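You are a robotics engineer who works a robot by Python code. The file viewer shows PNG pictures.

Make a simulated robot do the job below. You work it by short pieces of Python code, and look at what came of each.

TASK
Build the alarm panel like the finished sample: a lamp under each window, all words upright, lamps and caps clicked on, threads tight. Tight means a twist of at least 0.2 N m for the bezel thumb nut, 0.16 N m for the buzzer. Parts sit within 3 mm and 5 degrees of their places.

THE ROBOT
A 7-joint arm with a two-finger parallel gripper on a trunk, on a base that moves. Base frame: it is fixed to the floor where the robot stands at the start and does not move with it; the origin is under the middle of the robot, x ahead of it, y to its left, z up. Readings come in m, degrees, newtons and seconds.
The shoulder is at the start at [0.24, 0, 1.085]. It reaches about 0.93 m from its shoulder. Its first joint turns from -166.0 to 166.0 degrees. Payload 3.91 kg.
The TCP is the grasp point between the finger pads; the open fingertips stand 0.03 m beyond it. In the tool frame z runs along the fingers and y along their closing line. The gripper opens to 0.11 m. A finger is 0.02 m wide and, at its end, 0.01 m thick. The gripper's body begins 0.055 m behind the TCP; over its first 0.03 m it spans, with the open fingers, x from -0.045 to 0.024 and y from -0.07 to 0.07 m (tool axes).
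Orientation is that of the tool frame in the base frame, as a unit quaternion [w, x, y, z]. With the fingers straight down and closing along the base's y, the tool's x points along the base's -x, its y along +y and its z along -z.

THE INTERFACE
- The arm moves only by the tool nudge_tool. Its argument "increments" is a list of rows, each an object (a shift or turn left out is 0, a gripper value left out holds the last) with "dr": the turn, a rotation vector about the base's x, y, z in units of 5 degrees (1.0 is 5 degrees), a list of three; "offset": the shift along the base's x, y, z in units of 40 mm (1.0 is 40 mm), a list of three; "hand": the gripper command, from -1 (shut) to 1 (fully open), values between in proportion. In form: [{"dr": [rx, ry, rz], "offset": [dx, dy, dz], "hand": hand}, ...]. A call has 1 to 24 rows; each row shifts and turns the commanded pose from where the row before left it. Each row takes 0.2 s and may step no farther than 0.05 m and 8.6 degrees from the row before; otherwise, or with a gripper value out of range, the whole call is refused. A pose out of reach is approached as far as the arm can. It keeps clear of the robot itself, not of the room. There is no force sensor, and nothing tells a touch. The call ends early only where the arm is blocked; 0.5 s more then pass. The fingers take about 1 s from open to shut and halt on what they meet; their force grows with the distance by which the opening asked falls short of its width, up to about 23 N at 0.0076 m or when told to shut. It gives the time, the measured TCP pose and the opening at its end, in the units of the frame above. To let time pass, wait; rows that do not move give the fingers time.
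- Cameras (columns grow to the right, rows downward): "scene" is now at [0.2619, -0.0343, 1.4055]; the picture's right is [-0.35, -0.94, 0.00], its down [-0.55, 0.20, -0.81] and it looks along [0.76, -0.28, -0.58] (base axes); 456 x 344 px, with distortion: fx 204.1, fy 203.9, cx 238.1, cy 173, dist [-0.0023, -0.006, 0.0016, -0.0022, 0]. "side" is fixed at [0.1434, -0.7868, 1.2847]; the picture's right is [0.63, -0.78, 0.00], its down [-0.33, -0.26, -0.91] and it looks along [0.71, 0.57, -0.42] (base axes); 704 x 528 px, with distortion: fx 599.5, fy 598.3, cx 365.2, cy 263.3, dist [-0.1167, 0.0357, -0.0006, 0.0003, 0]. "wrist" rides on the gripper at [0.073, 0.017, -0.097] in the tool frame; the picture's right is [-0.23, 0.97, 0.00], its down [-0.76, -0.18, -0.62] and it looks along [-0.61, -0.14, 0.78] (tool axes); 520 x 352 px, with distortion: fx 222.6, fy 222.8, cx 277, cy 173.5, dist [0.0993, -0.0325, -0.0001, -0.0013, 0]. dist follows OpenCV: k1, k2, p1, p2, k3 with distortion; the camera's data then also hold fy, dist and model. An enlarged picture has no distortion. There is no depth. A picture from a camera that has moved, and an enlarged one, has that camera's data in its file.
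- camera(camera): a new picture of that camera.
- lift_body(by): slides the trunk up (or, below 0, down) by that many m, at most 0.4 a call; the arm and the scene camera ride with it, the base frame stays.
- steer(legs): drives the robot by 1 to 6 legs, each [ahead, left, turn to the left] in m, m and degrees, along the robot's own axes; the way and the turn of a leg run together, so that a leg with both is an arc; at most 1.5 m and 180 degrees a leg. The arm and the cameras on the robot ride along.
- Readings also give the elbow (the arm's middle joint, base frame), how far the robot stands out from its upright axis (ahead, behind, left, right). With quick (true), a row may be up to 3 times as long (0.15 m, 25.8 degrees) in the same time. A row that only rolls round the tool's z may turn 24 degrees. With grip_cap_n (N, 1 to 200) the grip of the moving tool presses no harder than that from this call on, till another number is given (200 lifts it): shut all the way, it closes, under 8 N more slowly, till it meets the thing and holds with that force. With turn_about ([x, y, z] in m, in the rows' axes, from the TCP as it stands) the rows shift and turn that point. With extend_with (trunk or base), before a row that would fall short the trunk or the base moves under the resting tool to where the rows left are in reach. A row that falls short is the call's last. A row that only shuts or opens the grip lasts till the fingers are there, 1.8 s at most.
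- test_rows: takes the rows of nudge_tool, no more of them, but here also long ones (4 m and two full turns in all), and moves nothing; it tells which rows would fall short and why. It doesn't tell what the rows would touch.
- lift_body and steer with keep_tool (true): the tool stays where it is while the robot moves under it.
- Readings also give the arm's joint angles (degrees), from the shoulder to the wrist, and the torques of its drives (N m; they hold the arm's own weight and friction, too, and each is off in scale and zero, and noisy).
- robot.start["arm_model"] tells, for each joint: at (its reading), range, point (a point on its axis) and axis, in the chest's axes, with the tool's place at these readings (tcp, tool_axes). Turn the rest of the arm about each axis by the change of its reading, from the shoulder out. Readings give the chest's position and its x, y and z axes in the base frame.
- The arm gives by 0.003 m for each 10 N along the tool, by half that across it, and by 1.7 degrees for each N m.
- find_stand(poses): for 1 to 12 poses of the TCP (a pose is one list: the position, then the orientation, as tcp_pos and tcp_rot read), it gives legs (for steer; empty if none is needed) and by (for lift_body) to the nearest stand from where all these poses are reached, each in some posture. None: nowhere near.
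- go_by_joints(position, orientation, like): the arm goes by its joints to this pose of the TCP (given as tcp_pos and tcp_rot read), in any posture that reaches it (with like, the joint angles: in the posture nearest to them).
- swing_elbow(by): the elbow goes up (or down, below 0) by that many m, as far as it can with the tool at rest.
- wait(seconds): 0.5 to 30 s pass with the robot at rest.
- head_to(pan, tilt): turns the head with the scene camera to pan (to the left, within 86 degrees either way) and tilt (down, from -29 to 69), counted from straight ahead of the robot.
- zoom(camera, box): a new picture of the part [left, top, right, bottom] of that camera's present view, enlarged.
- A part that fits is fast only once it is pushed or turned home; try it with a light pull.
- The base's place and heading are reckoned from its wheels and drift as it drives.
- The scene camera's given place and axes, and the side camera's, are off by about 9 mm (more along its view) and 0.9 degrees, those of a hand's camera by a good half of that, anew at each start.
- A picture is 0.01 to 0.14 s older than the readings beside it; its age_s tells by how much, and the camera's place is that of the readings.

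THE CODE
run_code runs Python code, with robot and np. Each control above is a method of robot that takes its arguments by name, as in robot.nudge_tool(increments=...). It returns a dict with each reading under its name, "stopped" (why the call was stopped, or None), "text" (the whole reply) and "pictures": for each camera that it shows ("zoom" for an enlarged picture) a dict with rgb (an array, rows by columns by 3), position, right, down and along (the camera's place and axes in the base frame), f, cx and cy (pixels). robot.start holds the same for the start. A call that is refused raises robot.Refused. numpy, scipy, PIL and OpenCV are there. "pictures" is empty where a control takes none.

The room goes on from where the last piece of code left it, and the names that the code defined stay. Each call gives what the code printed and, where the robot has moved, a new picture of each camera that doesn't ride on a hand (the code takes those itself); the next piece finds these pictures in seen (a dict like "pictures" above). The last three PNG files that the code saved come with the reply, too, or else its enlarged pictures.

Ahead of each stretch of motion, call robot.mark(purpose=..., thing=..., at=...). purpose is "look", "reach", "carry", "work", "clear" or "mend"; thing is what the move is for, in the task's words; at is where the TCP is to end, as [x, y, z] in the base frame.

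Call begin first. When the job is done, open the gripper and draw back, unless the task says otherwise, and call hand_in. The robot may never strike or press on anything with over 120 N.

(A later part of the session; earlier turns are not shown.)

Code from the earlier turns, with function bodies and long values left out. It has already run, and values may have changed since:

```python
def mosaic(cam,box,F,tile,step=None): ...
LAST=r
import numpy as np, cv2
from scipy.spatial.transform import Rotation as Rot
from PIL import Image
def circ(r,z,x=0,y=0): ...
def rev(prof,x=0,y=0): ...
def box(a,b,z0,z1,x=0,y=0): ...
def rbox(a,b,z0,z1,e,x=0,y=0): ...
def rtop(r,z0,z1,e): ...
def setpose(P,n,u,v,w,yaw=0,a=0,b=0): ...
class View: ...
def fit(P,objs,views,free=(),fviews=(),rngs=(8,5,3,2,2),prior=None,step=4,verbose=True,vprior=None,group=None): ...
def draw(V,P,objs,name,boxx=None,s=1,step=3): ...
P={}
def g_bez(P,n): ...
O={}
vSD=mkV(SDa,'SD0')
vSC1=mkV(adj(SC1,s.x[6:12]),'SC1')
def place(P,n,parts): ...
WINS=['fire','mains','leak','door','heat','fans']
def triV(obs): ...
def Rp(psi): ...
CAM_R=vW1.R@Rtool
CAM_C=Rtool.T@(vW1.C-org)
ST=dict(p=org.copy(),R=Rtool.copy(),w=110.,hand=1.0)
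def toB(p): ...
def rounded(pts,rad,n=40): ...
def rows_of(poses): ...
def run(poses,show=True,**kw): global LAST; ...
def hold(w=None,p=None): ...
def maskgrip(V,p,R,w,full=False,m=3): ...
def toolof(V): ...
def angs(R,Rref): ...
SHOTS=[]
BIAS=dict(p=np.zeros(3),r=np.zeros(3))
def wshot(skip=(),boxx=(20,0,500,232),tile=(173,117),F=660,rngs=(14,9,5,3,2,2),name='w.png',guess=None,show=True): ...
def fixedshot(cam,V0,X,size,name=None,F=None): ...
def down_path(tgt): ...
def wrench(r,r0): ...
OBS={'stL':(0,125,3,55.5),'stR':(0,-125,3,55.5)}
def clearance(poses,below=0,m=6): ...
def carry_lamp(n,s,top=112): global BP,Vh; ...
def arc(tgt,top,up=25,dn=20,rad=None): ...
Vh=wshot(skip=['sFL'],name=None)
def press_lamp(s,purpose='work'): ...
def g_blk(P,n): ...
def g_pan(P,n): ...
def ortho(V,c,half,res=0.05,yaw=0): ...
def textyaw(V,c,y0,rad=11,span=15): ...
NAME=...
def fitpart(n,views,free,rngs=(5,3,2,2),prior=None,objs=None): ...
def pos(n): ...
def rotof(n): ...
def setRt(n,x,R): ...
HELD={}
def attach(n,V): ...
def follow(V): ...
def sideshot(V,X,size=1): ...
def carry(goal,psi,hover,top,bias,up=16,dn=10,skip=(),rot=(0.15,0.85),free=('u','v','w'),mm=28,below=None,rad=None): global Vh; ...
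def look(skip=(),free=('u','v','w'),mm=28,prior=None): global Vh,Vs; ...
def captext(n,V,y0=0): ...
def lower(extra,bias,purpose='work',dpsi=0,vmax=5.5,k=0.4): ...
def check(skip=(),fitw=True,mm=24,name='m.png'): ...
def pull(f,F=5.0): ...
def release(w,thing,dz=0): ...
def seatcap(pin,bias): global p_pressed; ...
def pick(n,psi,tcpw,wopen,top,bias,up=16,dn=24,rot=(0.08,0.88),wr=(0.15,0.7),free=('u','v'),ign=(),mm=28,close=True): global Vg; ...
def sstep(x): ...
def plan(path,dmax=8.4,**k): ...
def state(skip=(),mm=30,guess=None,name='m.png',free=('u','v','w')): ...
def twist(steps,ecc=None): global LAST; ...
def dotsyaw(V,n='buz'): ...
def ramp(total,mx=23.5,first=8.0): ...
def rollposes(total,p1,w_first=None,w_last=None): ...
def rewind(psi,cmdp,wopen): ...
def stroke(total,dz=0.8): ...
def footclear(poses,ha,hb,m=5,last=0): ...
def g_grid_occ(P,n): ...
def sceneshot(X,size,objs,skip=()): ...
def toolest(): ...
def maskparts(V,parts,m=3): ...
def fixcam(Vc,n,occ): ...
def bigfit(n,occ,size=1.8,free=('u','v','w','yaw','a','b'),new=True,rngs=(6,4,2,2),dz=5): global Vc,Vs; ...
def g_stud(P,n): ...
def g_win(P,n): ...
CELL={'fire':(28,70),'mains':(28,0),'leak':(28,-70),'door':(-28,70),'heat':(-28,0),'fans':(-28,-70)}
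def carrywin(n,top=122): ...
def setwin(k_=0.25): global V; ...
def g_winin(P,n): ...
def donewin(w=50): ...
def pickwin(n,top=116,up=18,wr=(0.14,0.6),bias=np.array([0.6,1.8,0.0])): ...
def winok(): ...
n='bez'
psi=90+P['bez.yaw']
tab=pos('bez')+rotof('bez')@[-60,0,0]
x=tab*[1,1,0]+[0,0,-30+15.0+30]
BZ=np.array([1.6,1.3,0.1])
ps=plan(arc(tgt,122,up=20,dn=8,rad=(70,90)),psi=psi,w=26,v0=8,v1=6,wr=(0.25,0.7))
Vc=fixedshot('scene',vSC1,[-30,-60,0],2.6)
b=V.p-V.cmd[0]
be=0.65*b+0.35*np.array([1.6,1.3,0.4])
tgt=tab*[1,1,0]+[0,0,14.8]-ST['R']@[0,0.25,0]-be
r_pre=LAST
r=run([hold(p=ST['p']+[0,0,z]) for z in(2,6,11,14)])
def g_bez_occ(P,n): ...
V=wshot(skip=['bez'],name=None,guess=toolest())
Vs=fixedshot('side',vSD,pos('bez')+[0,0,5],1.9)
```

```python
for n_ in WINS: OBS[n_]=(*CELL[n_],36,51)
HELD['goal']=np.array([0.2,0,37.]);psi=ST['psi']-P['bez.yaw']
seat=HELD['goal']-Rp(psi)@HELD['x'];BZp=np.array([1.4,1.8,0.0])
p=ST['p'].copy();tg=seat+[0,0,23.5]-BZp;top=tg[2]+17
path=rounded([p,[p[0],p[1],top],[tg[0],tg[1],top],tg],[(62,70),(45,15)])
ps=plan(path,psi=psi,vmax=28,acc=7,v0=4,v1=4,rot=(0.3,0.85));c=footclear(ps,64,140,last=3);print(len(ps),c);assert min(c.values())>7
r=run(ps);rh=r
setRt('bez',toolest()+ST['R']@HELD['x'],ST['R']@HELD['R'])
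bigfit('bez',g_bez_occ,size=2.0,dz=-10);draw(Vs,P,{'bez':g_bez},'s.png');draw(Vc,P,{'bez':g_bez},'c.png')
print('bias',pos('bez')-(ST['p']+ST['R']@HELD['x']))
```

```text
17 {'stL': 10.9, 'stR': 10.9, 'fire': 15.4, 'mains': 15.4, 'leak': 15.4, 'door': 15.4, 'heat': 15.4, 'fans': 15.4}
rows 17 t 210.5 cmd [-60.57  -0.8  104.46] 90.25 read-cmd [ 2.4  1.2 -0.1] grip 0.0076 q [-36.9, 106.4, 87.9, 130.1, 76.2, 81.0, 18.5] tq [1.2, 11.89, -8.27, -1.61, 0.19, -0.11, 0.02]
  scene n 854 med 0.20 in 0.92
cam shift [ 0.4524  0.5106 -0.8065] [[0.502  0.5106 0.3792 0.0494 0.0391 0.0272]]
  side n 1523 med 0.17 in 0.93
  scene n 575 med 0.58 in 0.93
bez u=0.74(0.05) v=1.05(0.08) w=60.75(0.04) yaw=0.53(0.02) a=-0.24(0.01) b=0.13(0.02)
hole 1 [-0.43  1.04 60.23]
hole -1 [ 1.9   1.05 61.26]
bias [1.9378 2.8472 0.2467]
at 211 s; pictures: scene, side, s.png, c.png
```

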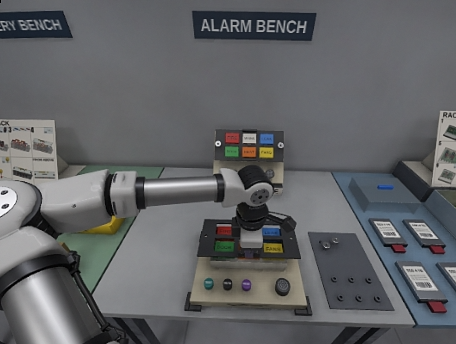

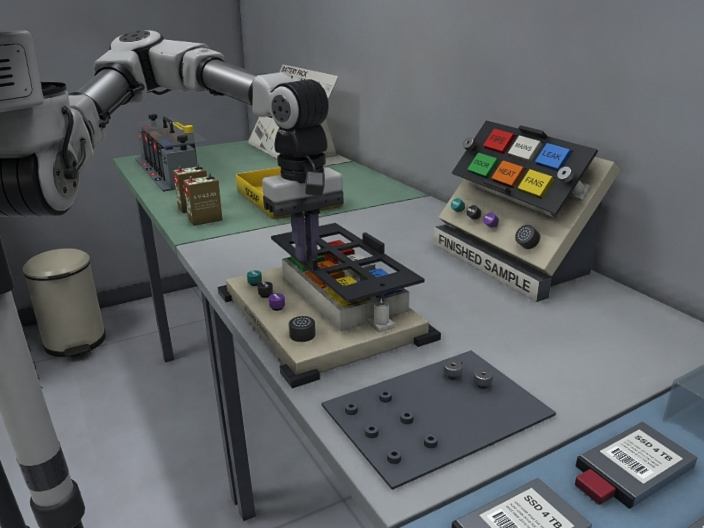

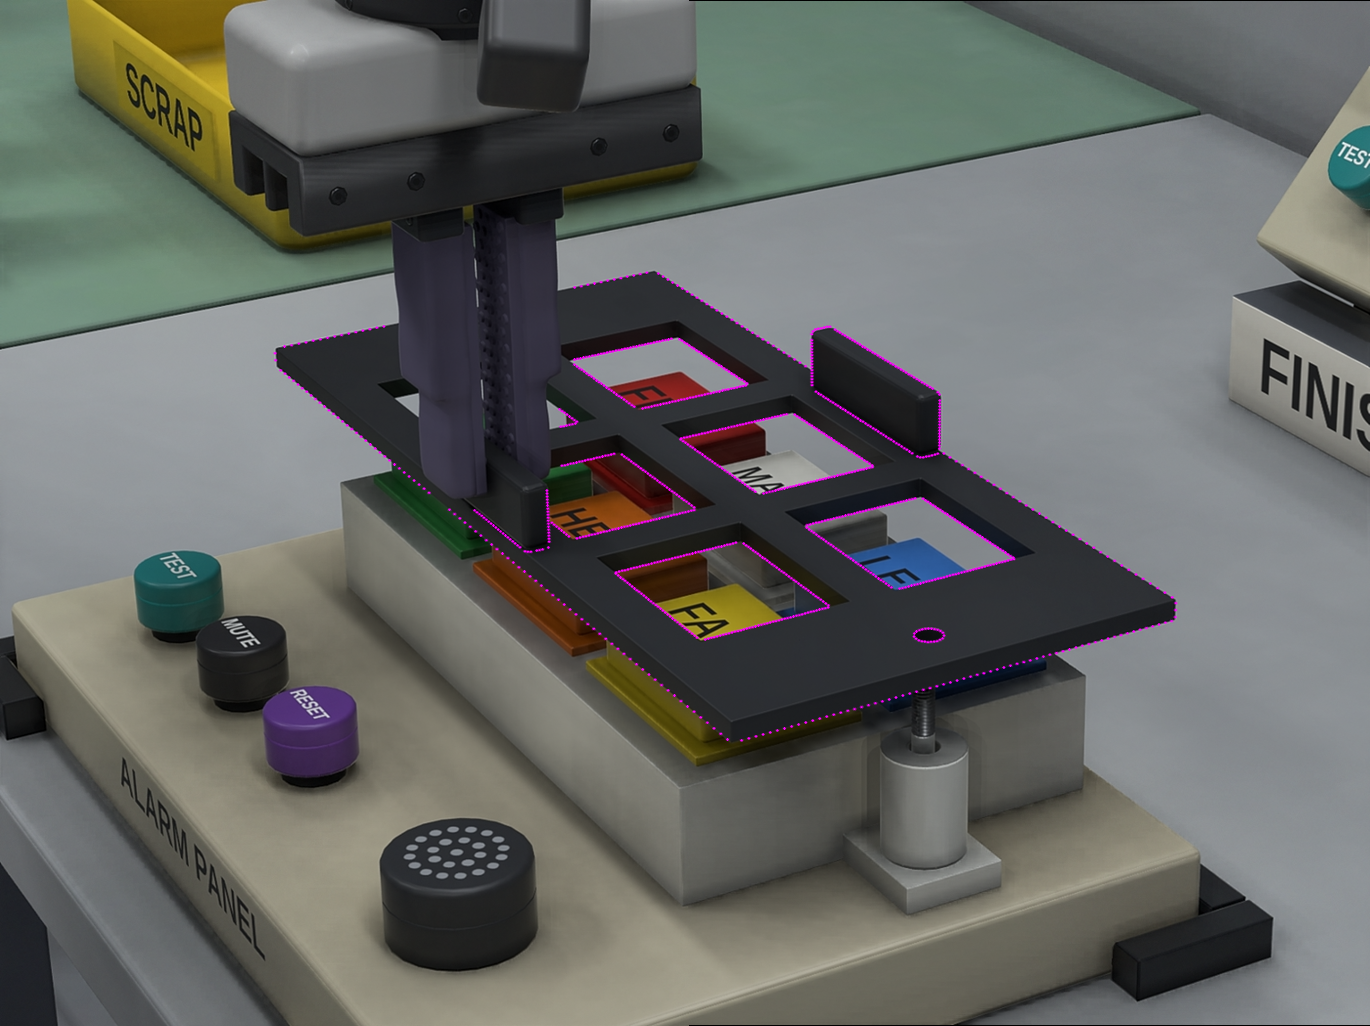

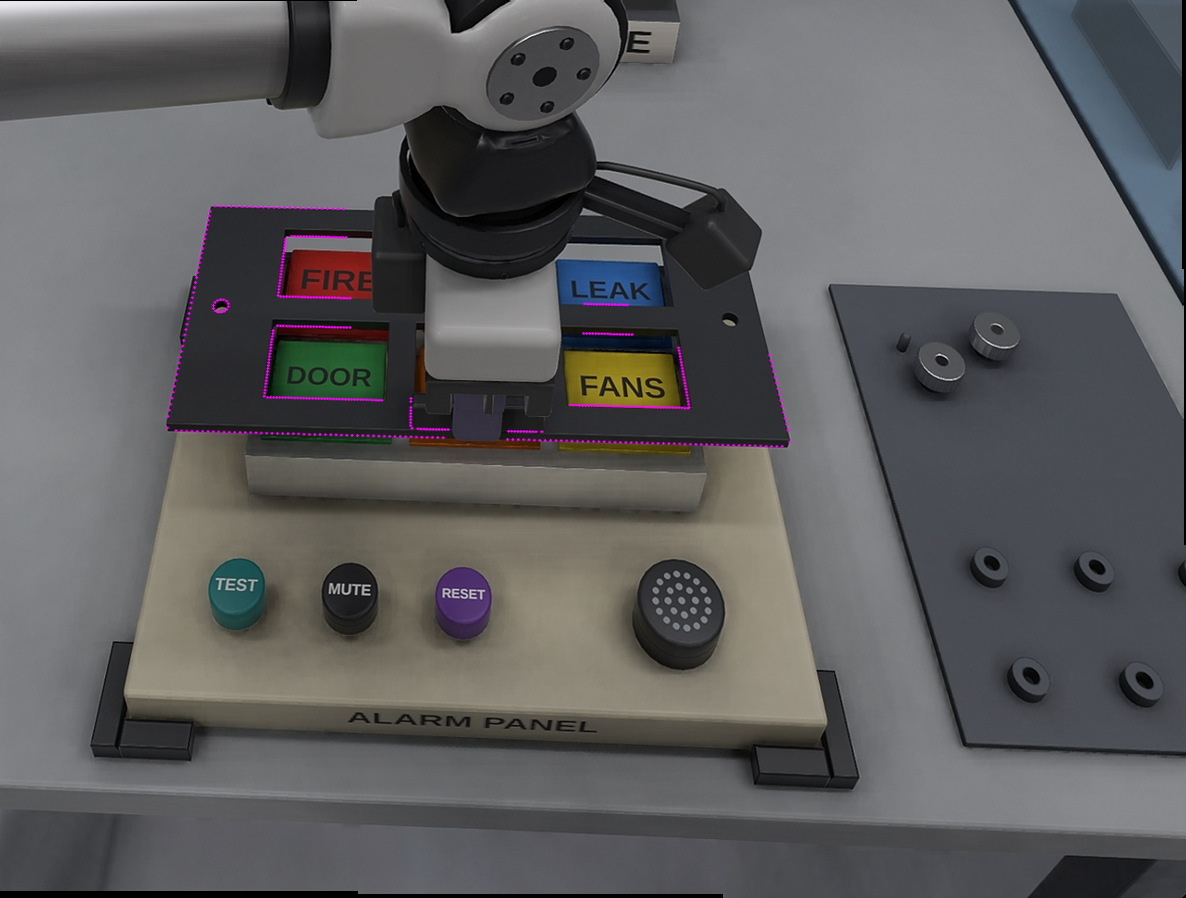

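```python
def bezjoint():
    global V
    m=mosaic('wrist',[20,0,500,232],660,(173,117))
    Rt_=rotof('bez')@HELD['R'].T;p_=pos('bez')-Rt_@HELD['x']
    V=View(m,CAM_R@Rt_.T,p_+Rt_@CAM_C,'w');V.gw=LAST['grip_width']*1000;maskgrip(V,p_,Rt_,V.gw)
    hid=WINS+['grid','stL','stR']
    for Vx in(V,Vc,Vs): Vx.skip=set(hid)
    ks=['bez.'+k_ for k_ in('u','v','w','yaw','a','b')]
    sdv,sv=fit(P,O,[V,Vc,Vs],ks,[V,Vc],rngs=(6,4,2,2),vprior=(1.5,0.3),step=3)
    print(' '.join('%s=%.2f(%.2f)'%(k_,P[k_],sdv[k_]) for k_ in ks));V.p,V.Rt=toolof(V);print('tool-cmd',V.p-ST['p'],angs(V.Rt,ST['R']))
    for sg in(1,-1): print('hole',sg,np.round(pos('bez')+rotof('bez')@[0,sg*125,0]-[0,sg*125,0],2))
    V.skip=set();draw(V,P,O,'w.png')
bezjoint()
```

```text
w n 1389 med 0.24 in 0.92
  scene n 1237 med 0.20 in 0.91
  side n 1084 med 0.15 in 0.94
bez.u=0.84(0.04) bez.v=1.17(0.07) bez.w=60.69(0.04) bez.yaw=0.51(0.02) bez.a=-0.23(0.01) bez.b=0.14(0.02)
tool-cmd [1.4579 2.2937 0.8728] [-0.0291 -0.1956  0.2959]
hole 1 [-0.27  1.16 60.19]
hole -1 [ 1.94  1.17 61.19]
at 211 s; pictures: w.png
```

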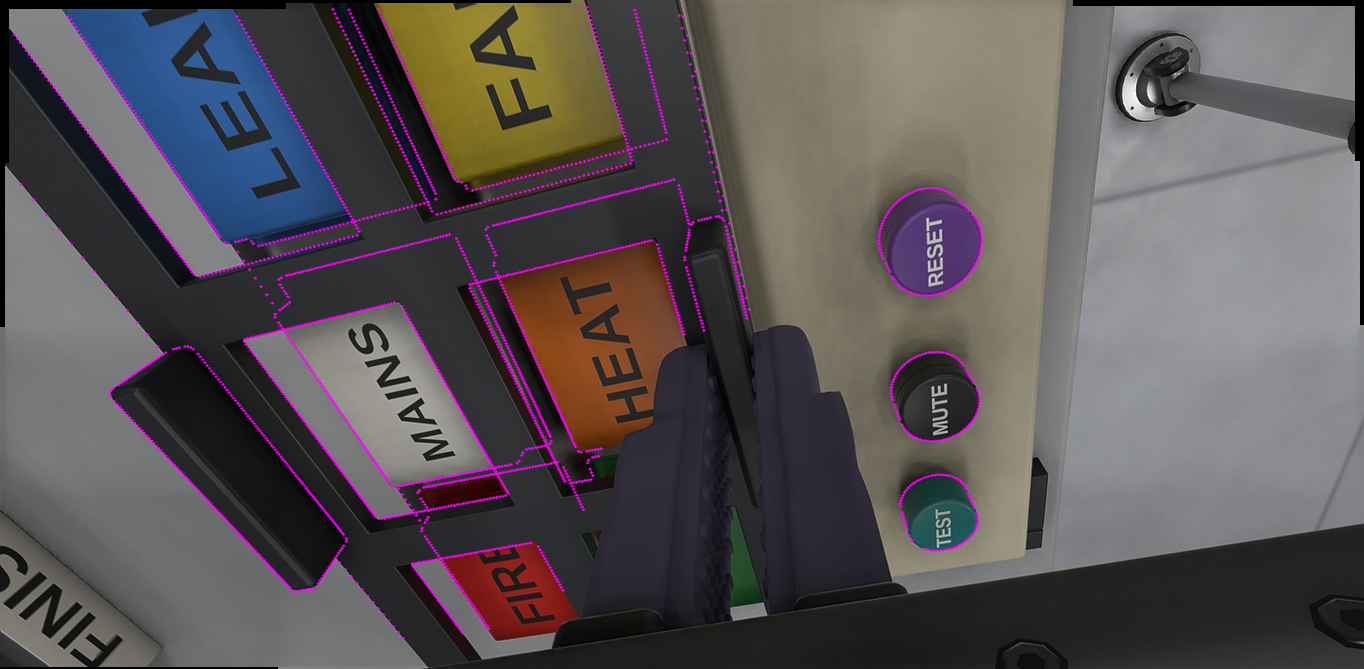

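```python
def partmove(d,rv,fr=(0.5,1)):
    c=ST['p']+ST['R']@HELD['x'];out=[]
    for f_ in fr:
        g=min(1,f_/fr[0]) if len(fr)>2 else f_
        R=Rot.from_rotvec(np.radians(rv)*g).as_matrix()@ST['R'];out.append((c+np.array(d)*[g,g,f_]-R@HELD['x'],R,None,ST['psi']+rv[2]*g))
    return out
r=run(partmove([-0.65,-1.05,-3.0],[0.18,-0.08,-0.45]))
setpose(P,'bez',0.2,0,57.7,0);bigfit('bez',g_bez_occ,size=2.0,dz=-10);bezjoint()
```

```text
rows 2 t 211.3 cmd [-61.27  -1.52 101.38] 89.8 read-cmd [ 2.9  0.9 -0.5] grip 0.0076 q [-36.6, 106.1, 88.4, 130.0, 76.6, 80.8, 18.9] tq [1.4, 12.54, -8.38, -1.93, 0.08, 0.03, 0.06]
  scene n 828 med 0.21 in 0.92
cam shift [ 0.3827  0.5805 -0.7446] [[0.5039 0.5171 0.3844 0.0496 0.0395 0.0276]]
  side n 1529 med 0.20 in 0.95
  scene n 588 med 0.25 in 0.99
bez u=0.25(0.04) v=-0.41(0.07) w=57.29(0.04) yaw=0.01(0.02) a=-0.28(0.01) b=0.28(0.02)
hole 1 [ 0.22 -0.41 56.69]
hole -1 [ 0.27 -0.41 57.9 ]
  w n 1389 med 0.23 in 0.91
  scene n 1238 med 0.16 in 0.92
  side n 1089 med 0.18 in 0.96
bez.u=0.42(0.04) bez.v=-0.20(0.06) bez.w=57.17(0.04) bez.yaw=-0.01(0.02) bez.a=-0.28(0.02) bez.b=0.27(0.03)
tool-cmd [1.8587 2.2709 0.2874] [-0.2508 -0.1083  0.2135]
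hole 1 [ 0.44 -0.2  56.57]
hole -1 [ 0.41 -0.2  57.77]
at 211 s; pictures: scene, side, w.png
```

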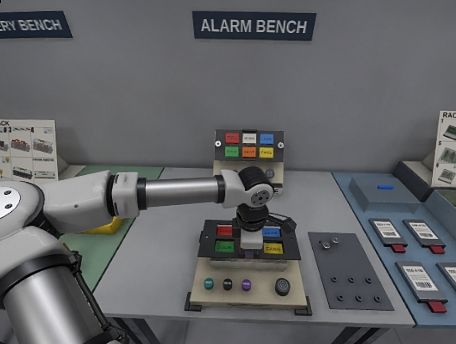

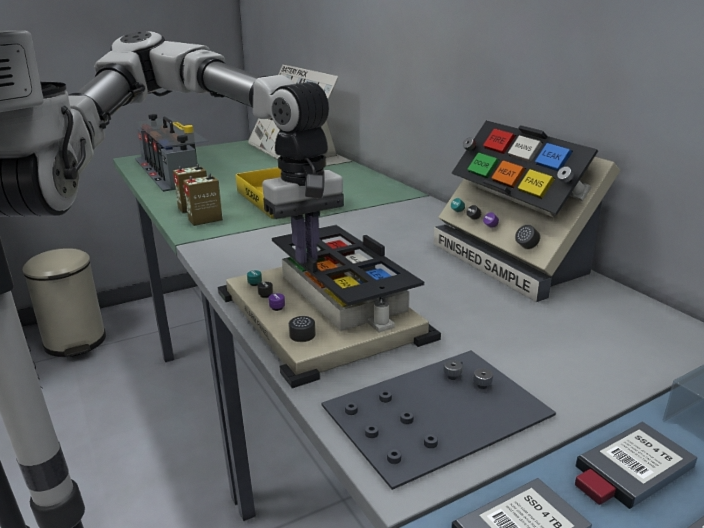

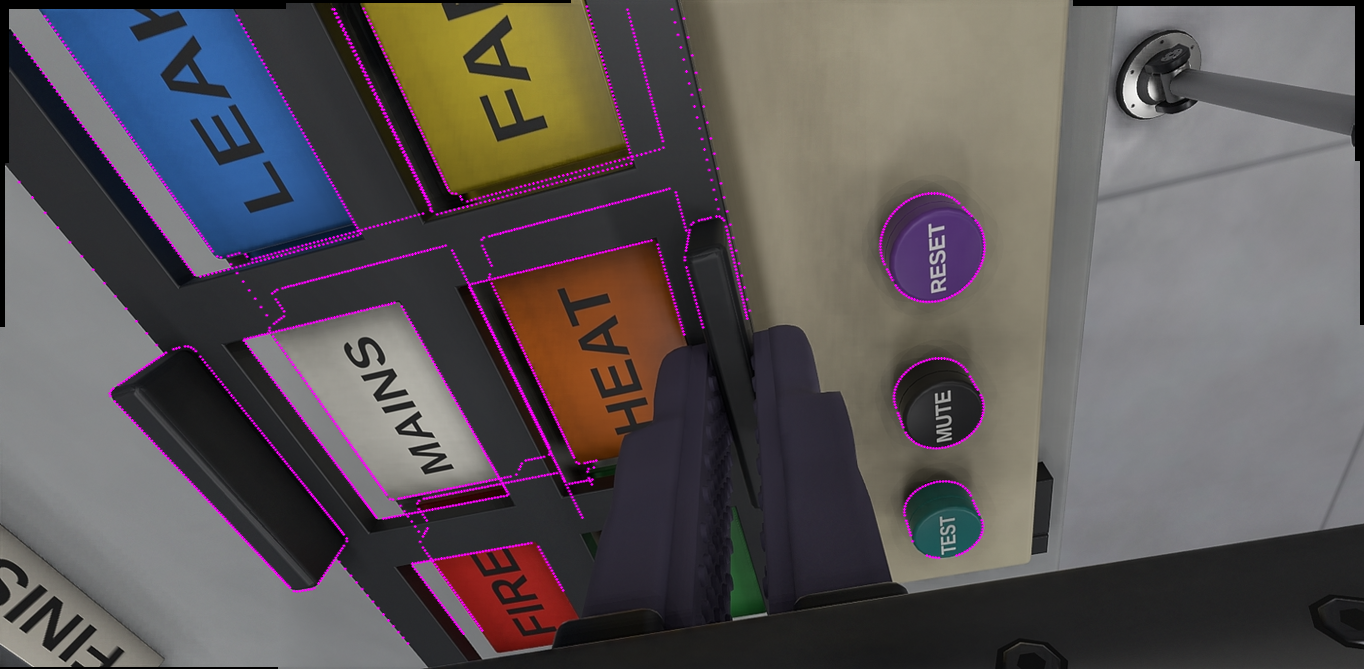

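```python
r=run(partmove([-0.05,0.35,-9.0],[0.08,-0.05,0.03],fr=(0.3,0.7,1)));print(wrench(r,rh)[0])
setpose(P,'bez',0.2,0,48.3,0);bigfit('bez',g_bez_occ,size=2.0,dz=-5);draw(Vs,P,{'bez':g_bez},'s.png')
```

```text
rows 3 t 212.2 cmd [-61.36  -1.27  92.33] 89.83 read-cmd [1.8 1.  0. ] grip 0.0076 q [-36.1, 105.8, 89.8, 130.5, 78.1, 80.3, 18.1] tq [1.52, 12.18, -8.19, -1.31, 0.2, -0.13, 0.04]
[-0.2 -0.2 -0.3]
  scene n 741 med 0.22 in 0.91
cam shift [ 0.4567  0.9291 -0.9676] [[0.5112 0.5325 0.3981 0.0502 0.0403 0.0296]]
  side n 1266 med 0.18 in 0.83
  scene n 543 med 0.32 in 0.85
bez u=0.24(0.05) v=0.14(0.08) w=48.31(0.05) yaw=0.02(0.02) a=0.25(0.02) b=0.03(0.03)
hole 1 [ 0.19  0.14 48.86]
hole -1 [ 0.29  0.14 47.77]
at 212 s; pictures: scene, side, s.png
```

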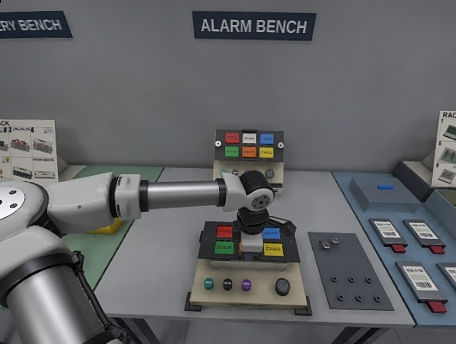

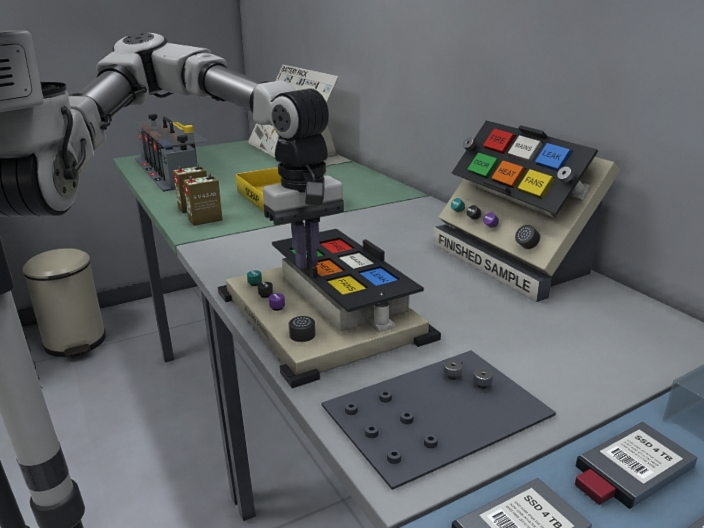

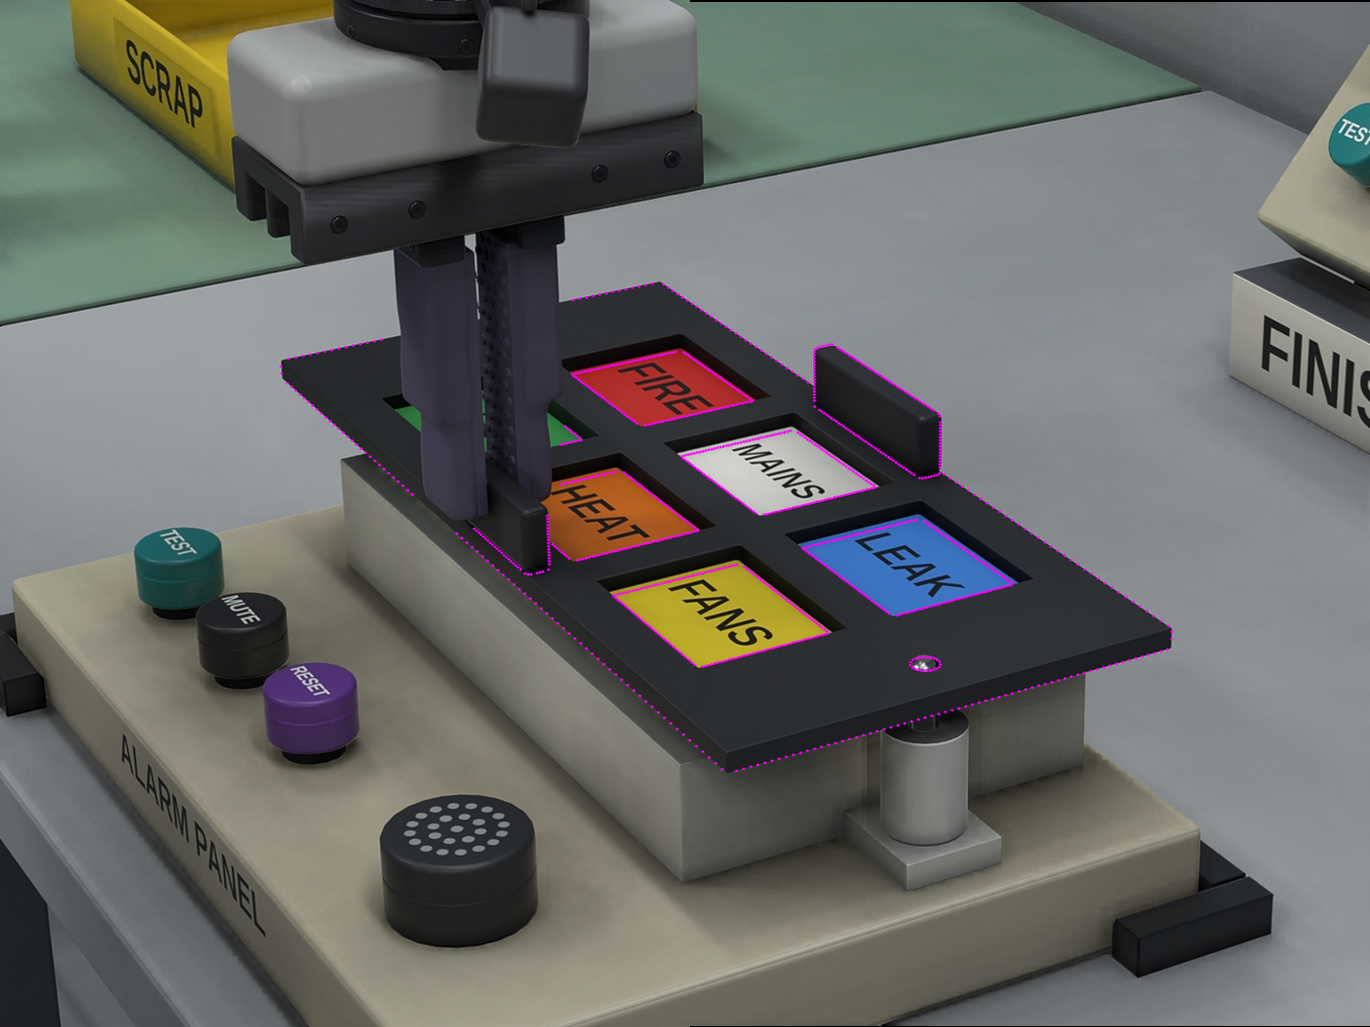

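```python
def g_bezin(P,n):
    ps=[('flat',box(P['za'],P['zb'],0,P['zh']))]
    for sg in(1,-1): ps+=[('hull',rbox(P['ztt'],30,P['zh'],P['zth'],1.5,sg*P['zta'],0))]
    return place(P,n,ps)
def g_wintop(P,n): return place(P,n,[('hull',rbox(P['wa'],P['wb'],15,P['wh'],1.2))])
r=run(partmove([0,0,-11.6],[-0.1,0,0],fr=(0.3,0.65,0.9,1)));print(wrench(r,rh)[0])
O['bez']=g_bezin;O.pop('grid');P['stz']=43
for n_ in WINS:O[n_]=g_wintop
setpose(P,'bez',0.2,0,37,0);bigfit('bez',g_bez_occ,size=2.0,dz=-5);draw(Vs,P,O,'s.png')
```

```text
rows 4 t 213.5 cmd [-61.36  -1.19  80.73] 89.83 read-cmd [3.1 1.3 1. ] grip 0.0076 q [-36.1, 105.0, 91.3, 130.7, 79.7, 79.3, 18.0] tq [1.28, 11.91, -7.59, -1.45, 0.11, 0.08, 0.07]
[-0.5  0.6 -1.3]
  scene n 641 med 0.16 in 0.90
cam shift [ 0.5252  0.4759 -0.4865] [[0.5146 0.5567 0.4231 0.0508 0.0417 0.0326]]
  side n 501 med 0.18 in 0.83
  scene n 185 med 0.06 in 0.99
bez u=0.01(0.07) v=0.37(0.09) w=37.19(0.07) yaw=-0.03(0.03) a=0.00(0.02) b=-0.02(0.03)
hole 1 [ 0.07  0.37 37.19]
hole -1 [-0.05  0.37 37.19]
at 213 s; pictures: scene, side, s.png
```

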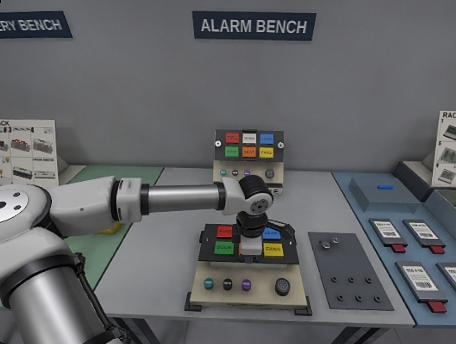

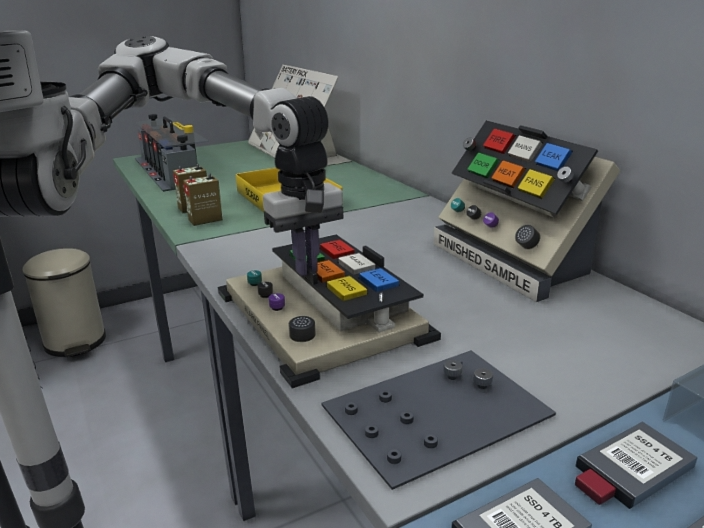

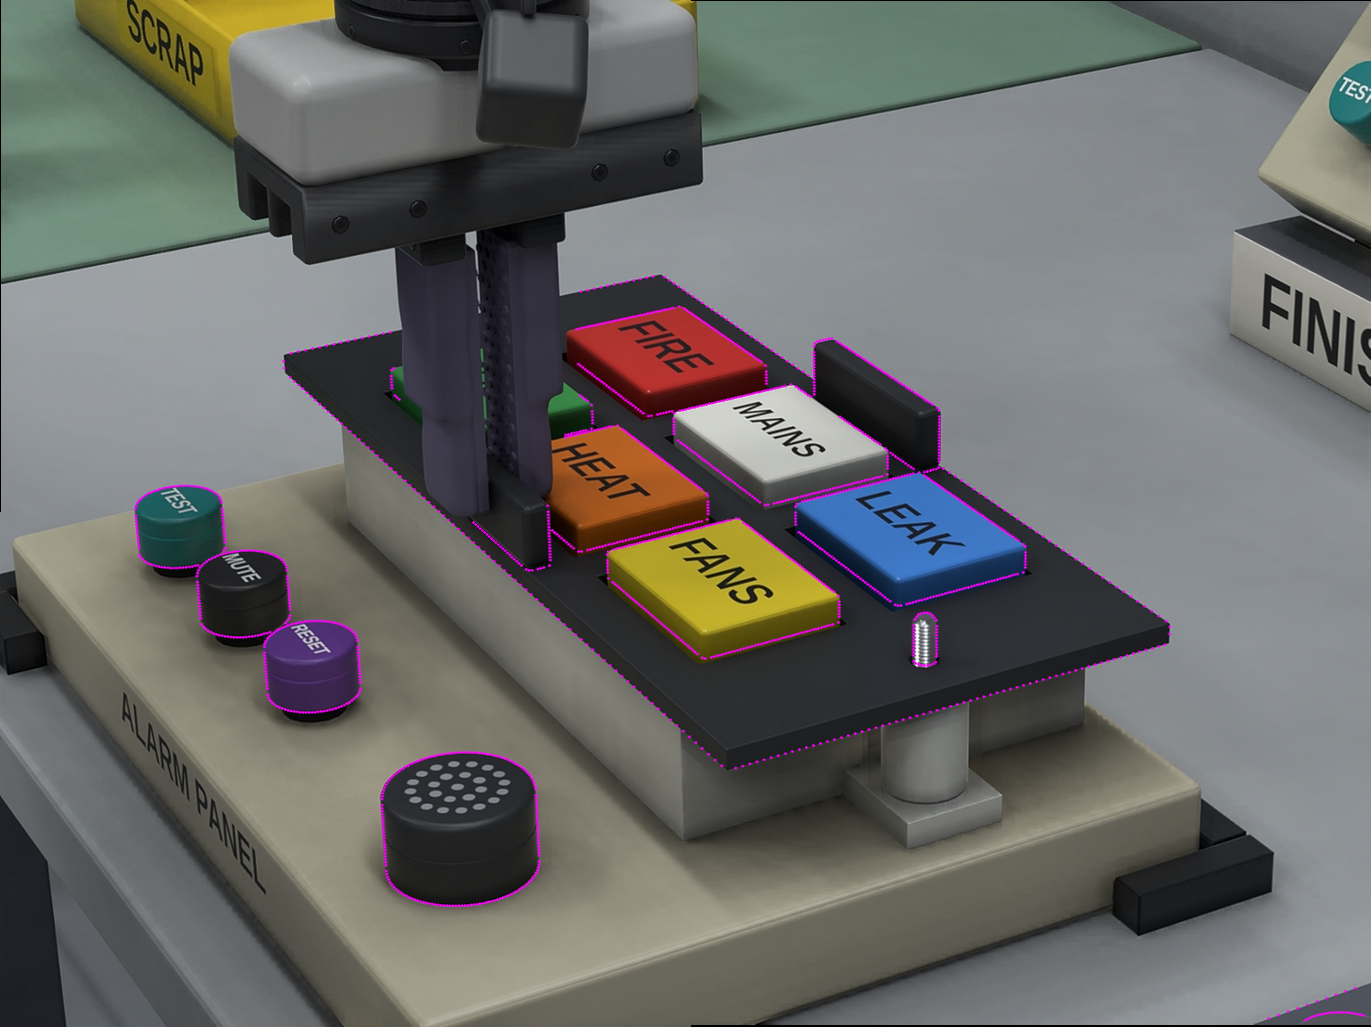

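```python
X,e=triV([(SHOTS[-1] if False else [s_ for s_ in SHOTS if s_.name=='w75'][0],(1068,76)),(vSC1,(1329,319))]);print('peg top',X,e)
def g_nut(P,n): return place(P,n,[('hull',rev([(P['nbr'],0),(P['nbr'],P['nz'])])),('hull',rev(rtop(P['nr'],P['nz'],P['nh'],0.8))),('free',circ(P['nhr'],P['nh']))])
P['nbr']=7.0;O['nut1']=O['nut2']=g_nut
OBS['tabF']=(-60,0,30,61);OBS['tabB']=(60,0,30,61);OBS['bezR']=(0,-110,60,43);OBS['bezL']=(0,110,60,43)
release(13,'bezel')
pick('nut2',150,15.2,37,118,np.array([2.1,1.3,0.2]),up=16,dn=24,wr=(0.15,0.6),ign=('tabF','heat','fans','door'))
```

```text
peg top [  54.6599 -244.6911  -14.2936] [0.3303 0.3303]
clear {'stR': np.float64(32.1), 'leak': np.float64(34.7), 'heat': np.float64(-0.3), 'fans': np.float64(23.2), 'tabF': np.float64(-10.3), 'bezR': np.float64(37.3)}
rows 15 t 218.0 cmd [  52.98 -294.1    15.  ] 150.0 read-cmd [0.6 0.  2. ] grip 0.0217 q [18.6, 100.6, 107.6, 82.3, 76.6, 74.7, -45.7] tq [0.46, 18.11, -8.25, -1.82, 0.22, 0.09, 0.11]
  w78 n 161 med 0.04 in 0.96
tool [  53.77 -292.32   16.58] -cmd [0.79 1.79 1.58] ang [ 0.43  0.04 -0.25] sd [0.33 0.62 0.35 0.23 0.08 0.04]
  w78 n 85 med 0.46 in 0.81
  side n 1 med 1.79 in 0.00
nut2 u=54.88(0.07) v=-292.73(0.08)
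in tool [ 1.46  0.15 41.67]
at 218 s; pictures: scene, side, g.png
```

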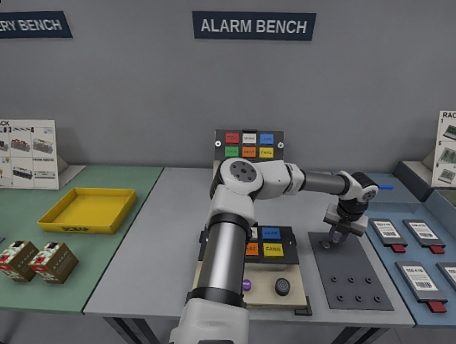

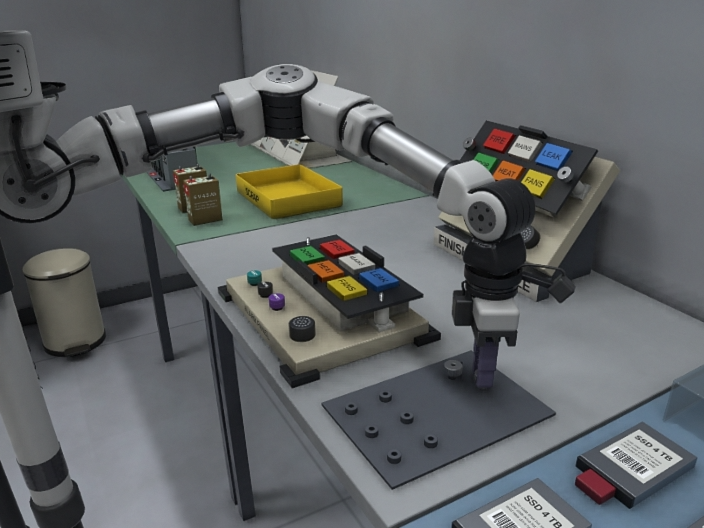

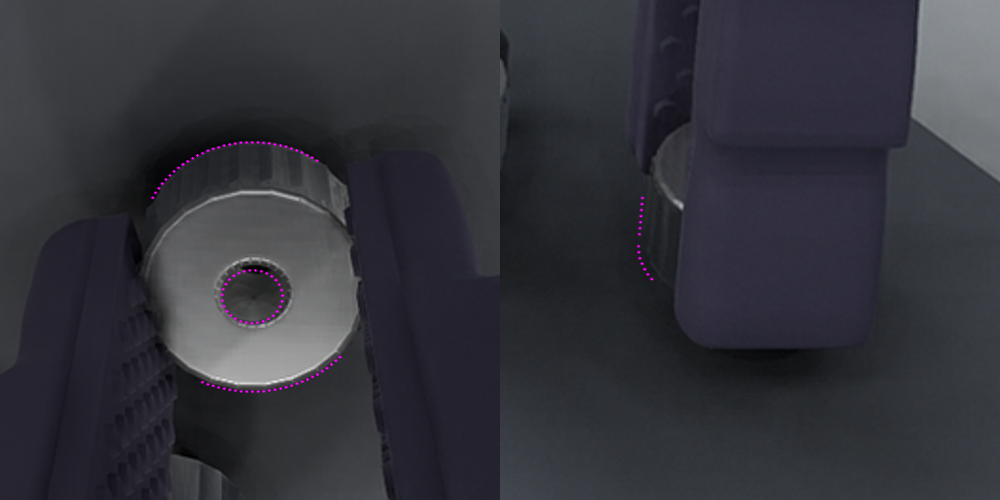

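```python
seat=np.array([0,125,43])-Rp(292)@HELD['x']
ps=plan(arc(seat+[0,0,17],130,up=18,dn=8,rad=(110,70)),psi=292,v0=6,v1=5,rot=(0.08,0.95));print(len(ps),clearance(ps,12));print(robot.test_rows(increments=rows_of(ps))['text'])
HELD['goal']=np.array([0,125,43.]);BN=np.array([1.1,1.5,0.0])
ps=plan(arc(seat+[0,0,17]-BN,130,up=18,dn=8,rad=(110,70)),psi=292,v0=6,v1=5,rot=(0.08,0.95))
robot.mark(purpose='carry',thing='bezel thumb nut',at=toB(seat))
run(ps);BIAS['p']=BN.copy();setRt('nut2',[0,125,60],np.eye(3))
look(['stL'],('u','v','w','a','b'),24,prior={'u':1,'v':1,'w':1,'a':3,'b':3})
```

```text
23 {'stL': np.float64(4.2), 'fire': np.float64(23.3), 'mains': np.float64(36.7), 'leak': np.float64(37.0), 'door': np.float64(8.7), 'heat': np.float64(36.2), 'fans': np.float64(37.0), 'tabB': np.float64(26.8), 'bezR': np.float64(44.3), 'bezL': np.float64(16.7)}
every row is in reach
rows 23 t 223.0 cmd [ -0.69 122.09 101.67] 292.0 read-cmd [1.4 1.7 1.4] grip 0.0217 q [-48.1, 110.3, 93.8, 118.4, 73.4, 77.1, -158.4] tq [1.31, 13.24, -8.17, -1.77, 0.14, -0.05, 0.02]
  w79 n 412 med 0.14 in 0.92
tool [ -0.7  124.22 103.16] -cmd [-0.02  2.13  1.49] ang [-0.12 -0.22  0.16] sd [0.22 0.17 0.17 0.07 0.05 0.03]
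by grasp [-1.0068  0.392  18.4778] 142.41
  w79 n 94 med 0.47 in 0.87
  side n 43 med 0.11 in 1.00
nut2 u=-0.95(0.23) v=125.90(0.28) w=61.79(0.08) a=1.69(1.02) b=-1.10(0.88)
in tool [ 1.91  0.39 41.36]
part-goal [-0.9515  0.9012 18.7878]
at 223 s; pictures: scene, side, w.png, m.png
```

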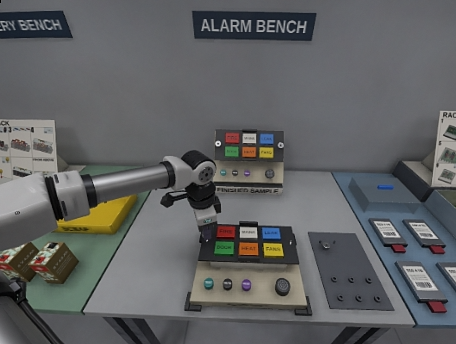

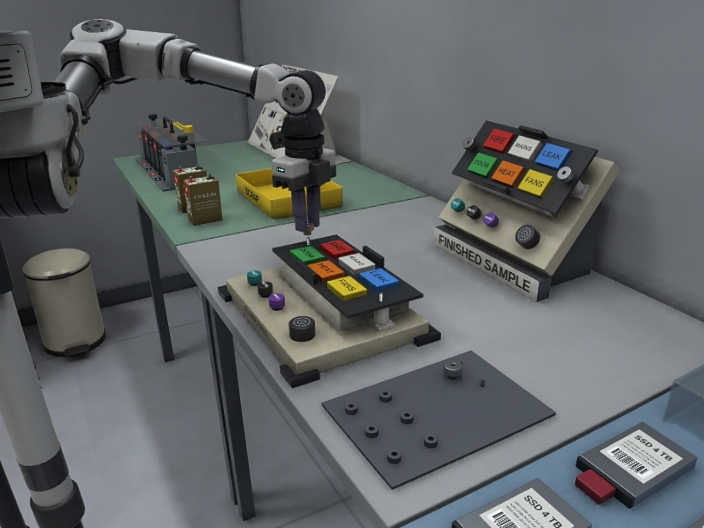

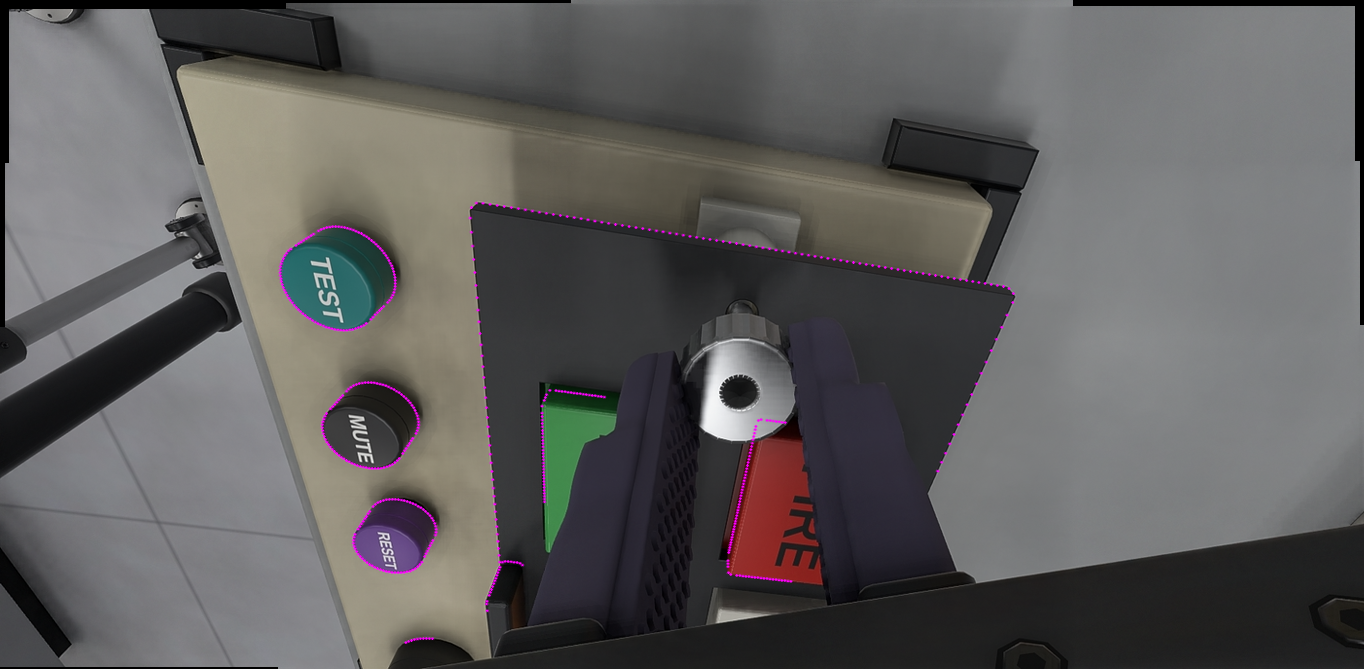

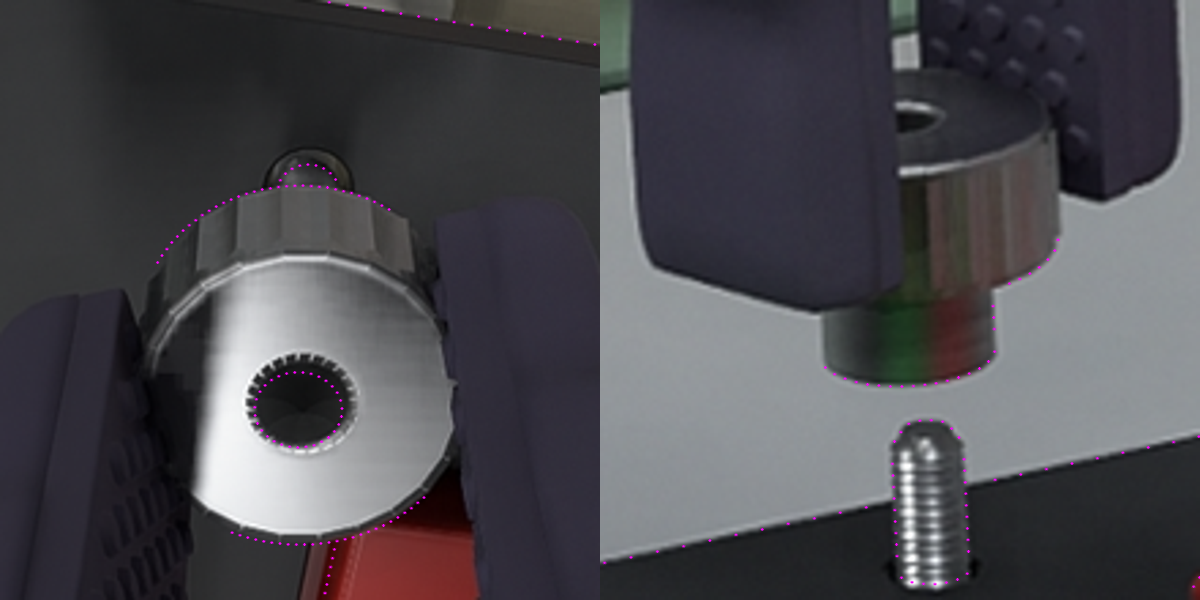

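```python
setRt('nut2',[-0.95,125.7,61.75],np.eye(3));attach('nut2',Vh)
f=lower(-8.0,BN,purpose='carry',k=0.25)
V=state(['stL'],24)
```

```text
in tool [ 1.72  0.32 41.4 ]
rows 3 t 224.0 cmd [ -0.02 121.55  92.41] 292.0 read-cmd [2.2 1.1 1.2] grip 0.0217 q [-47.7, 109.7, 94.9, 118.4, 74.4, 76.4, -158.7] tq [1.36, 12.92, -8.31, -1.92, 0.1, -0.08, 0.05]
press [ 0.1 -0.1  0.1]
by grasp [0.0064 0.3552 9.4286] tool-cmd [0.2987 2.2769 1.4266] ang [-0.0571 -0.1754  0.1732]
  w80 n 94 med 0.60 in 0.83
  side n 39 med 0.19 in 0.97
nut2 u=-0.26(0.09) v=125.14(0.06) w=52.50(0.09)
at 224 s; pictures: scene, side, m.png
```

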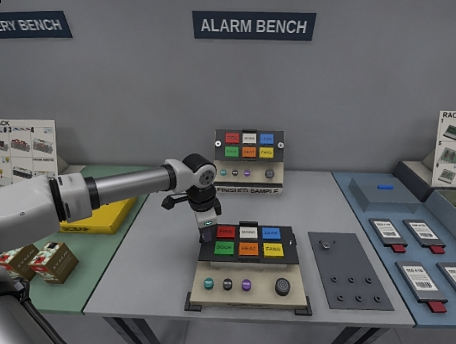

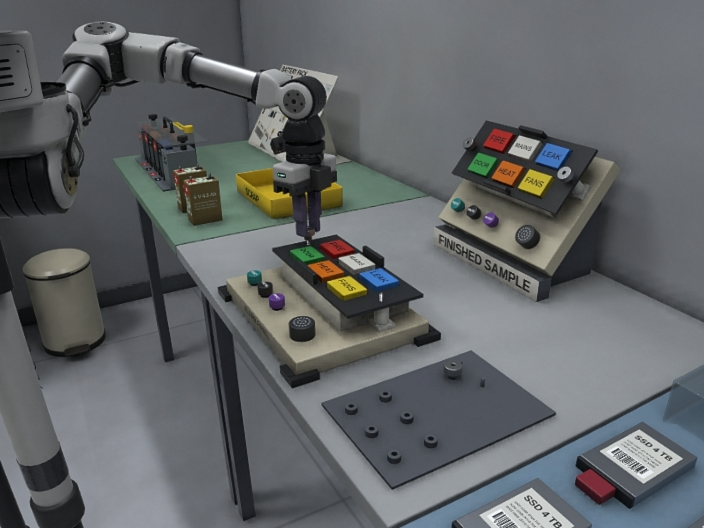

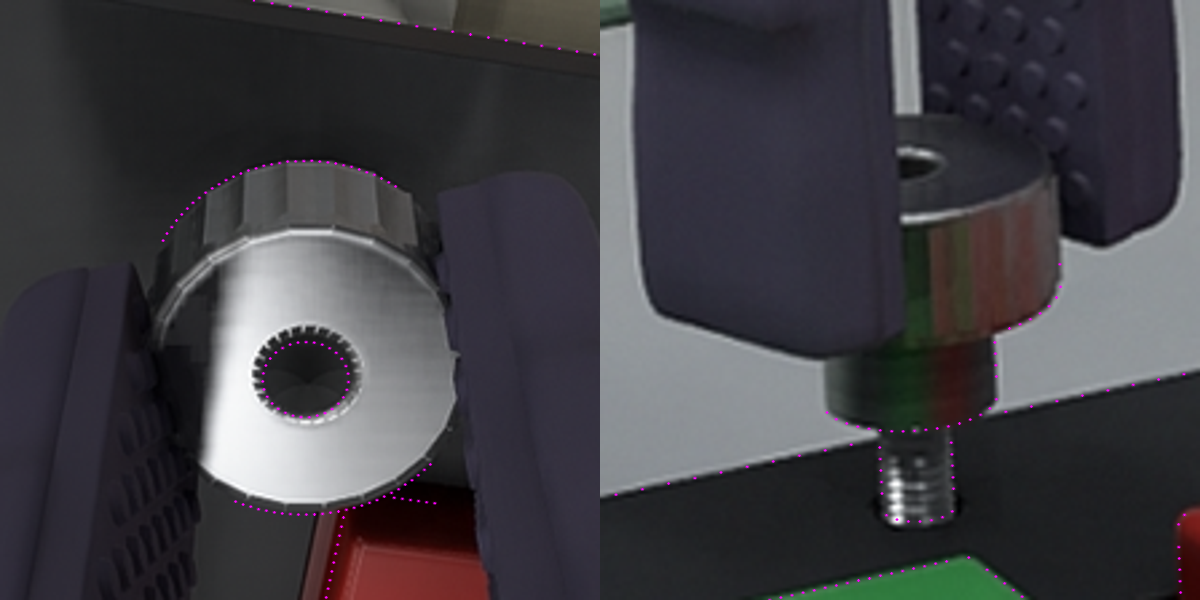

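```python
r=run([hold(p=ST['p']+[0.05,-0.1,z]) for z in(-2.5,-5.5,-7.3)]);print(wrench(r,Vh.read)[0])
V=state(['stL'],24)
```

```text
rows 3 t 224.7 cmd [  0.03 121.45  85.11] 292.0 read-cmd [ 1.2 -0.   3.1] grip 0.0217 q [-47.4, 109.3, 95.6, 118.4, 75.0, 75.9, -158.9] tq [1.86, 12.21, -6.12, -1.1, 0.22, -0.17, 0.0]
[ 0.5 -0.5 -6.3]
by grasp [-0.0889  0.0193  4.3443] tool-cmd [0.1208 2.0593 3.6433] ang [-0.0824 -0.2212  0.1905]
  w81 n 95 med 0.51 in 0.76
  side n 29 med 0.34 in 0.93
nut2 u=-0.22(0.09) v=124.71(0.07) w=47.10(0.11)
at 225 s; pictures: scene, side, m.png
```

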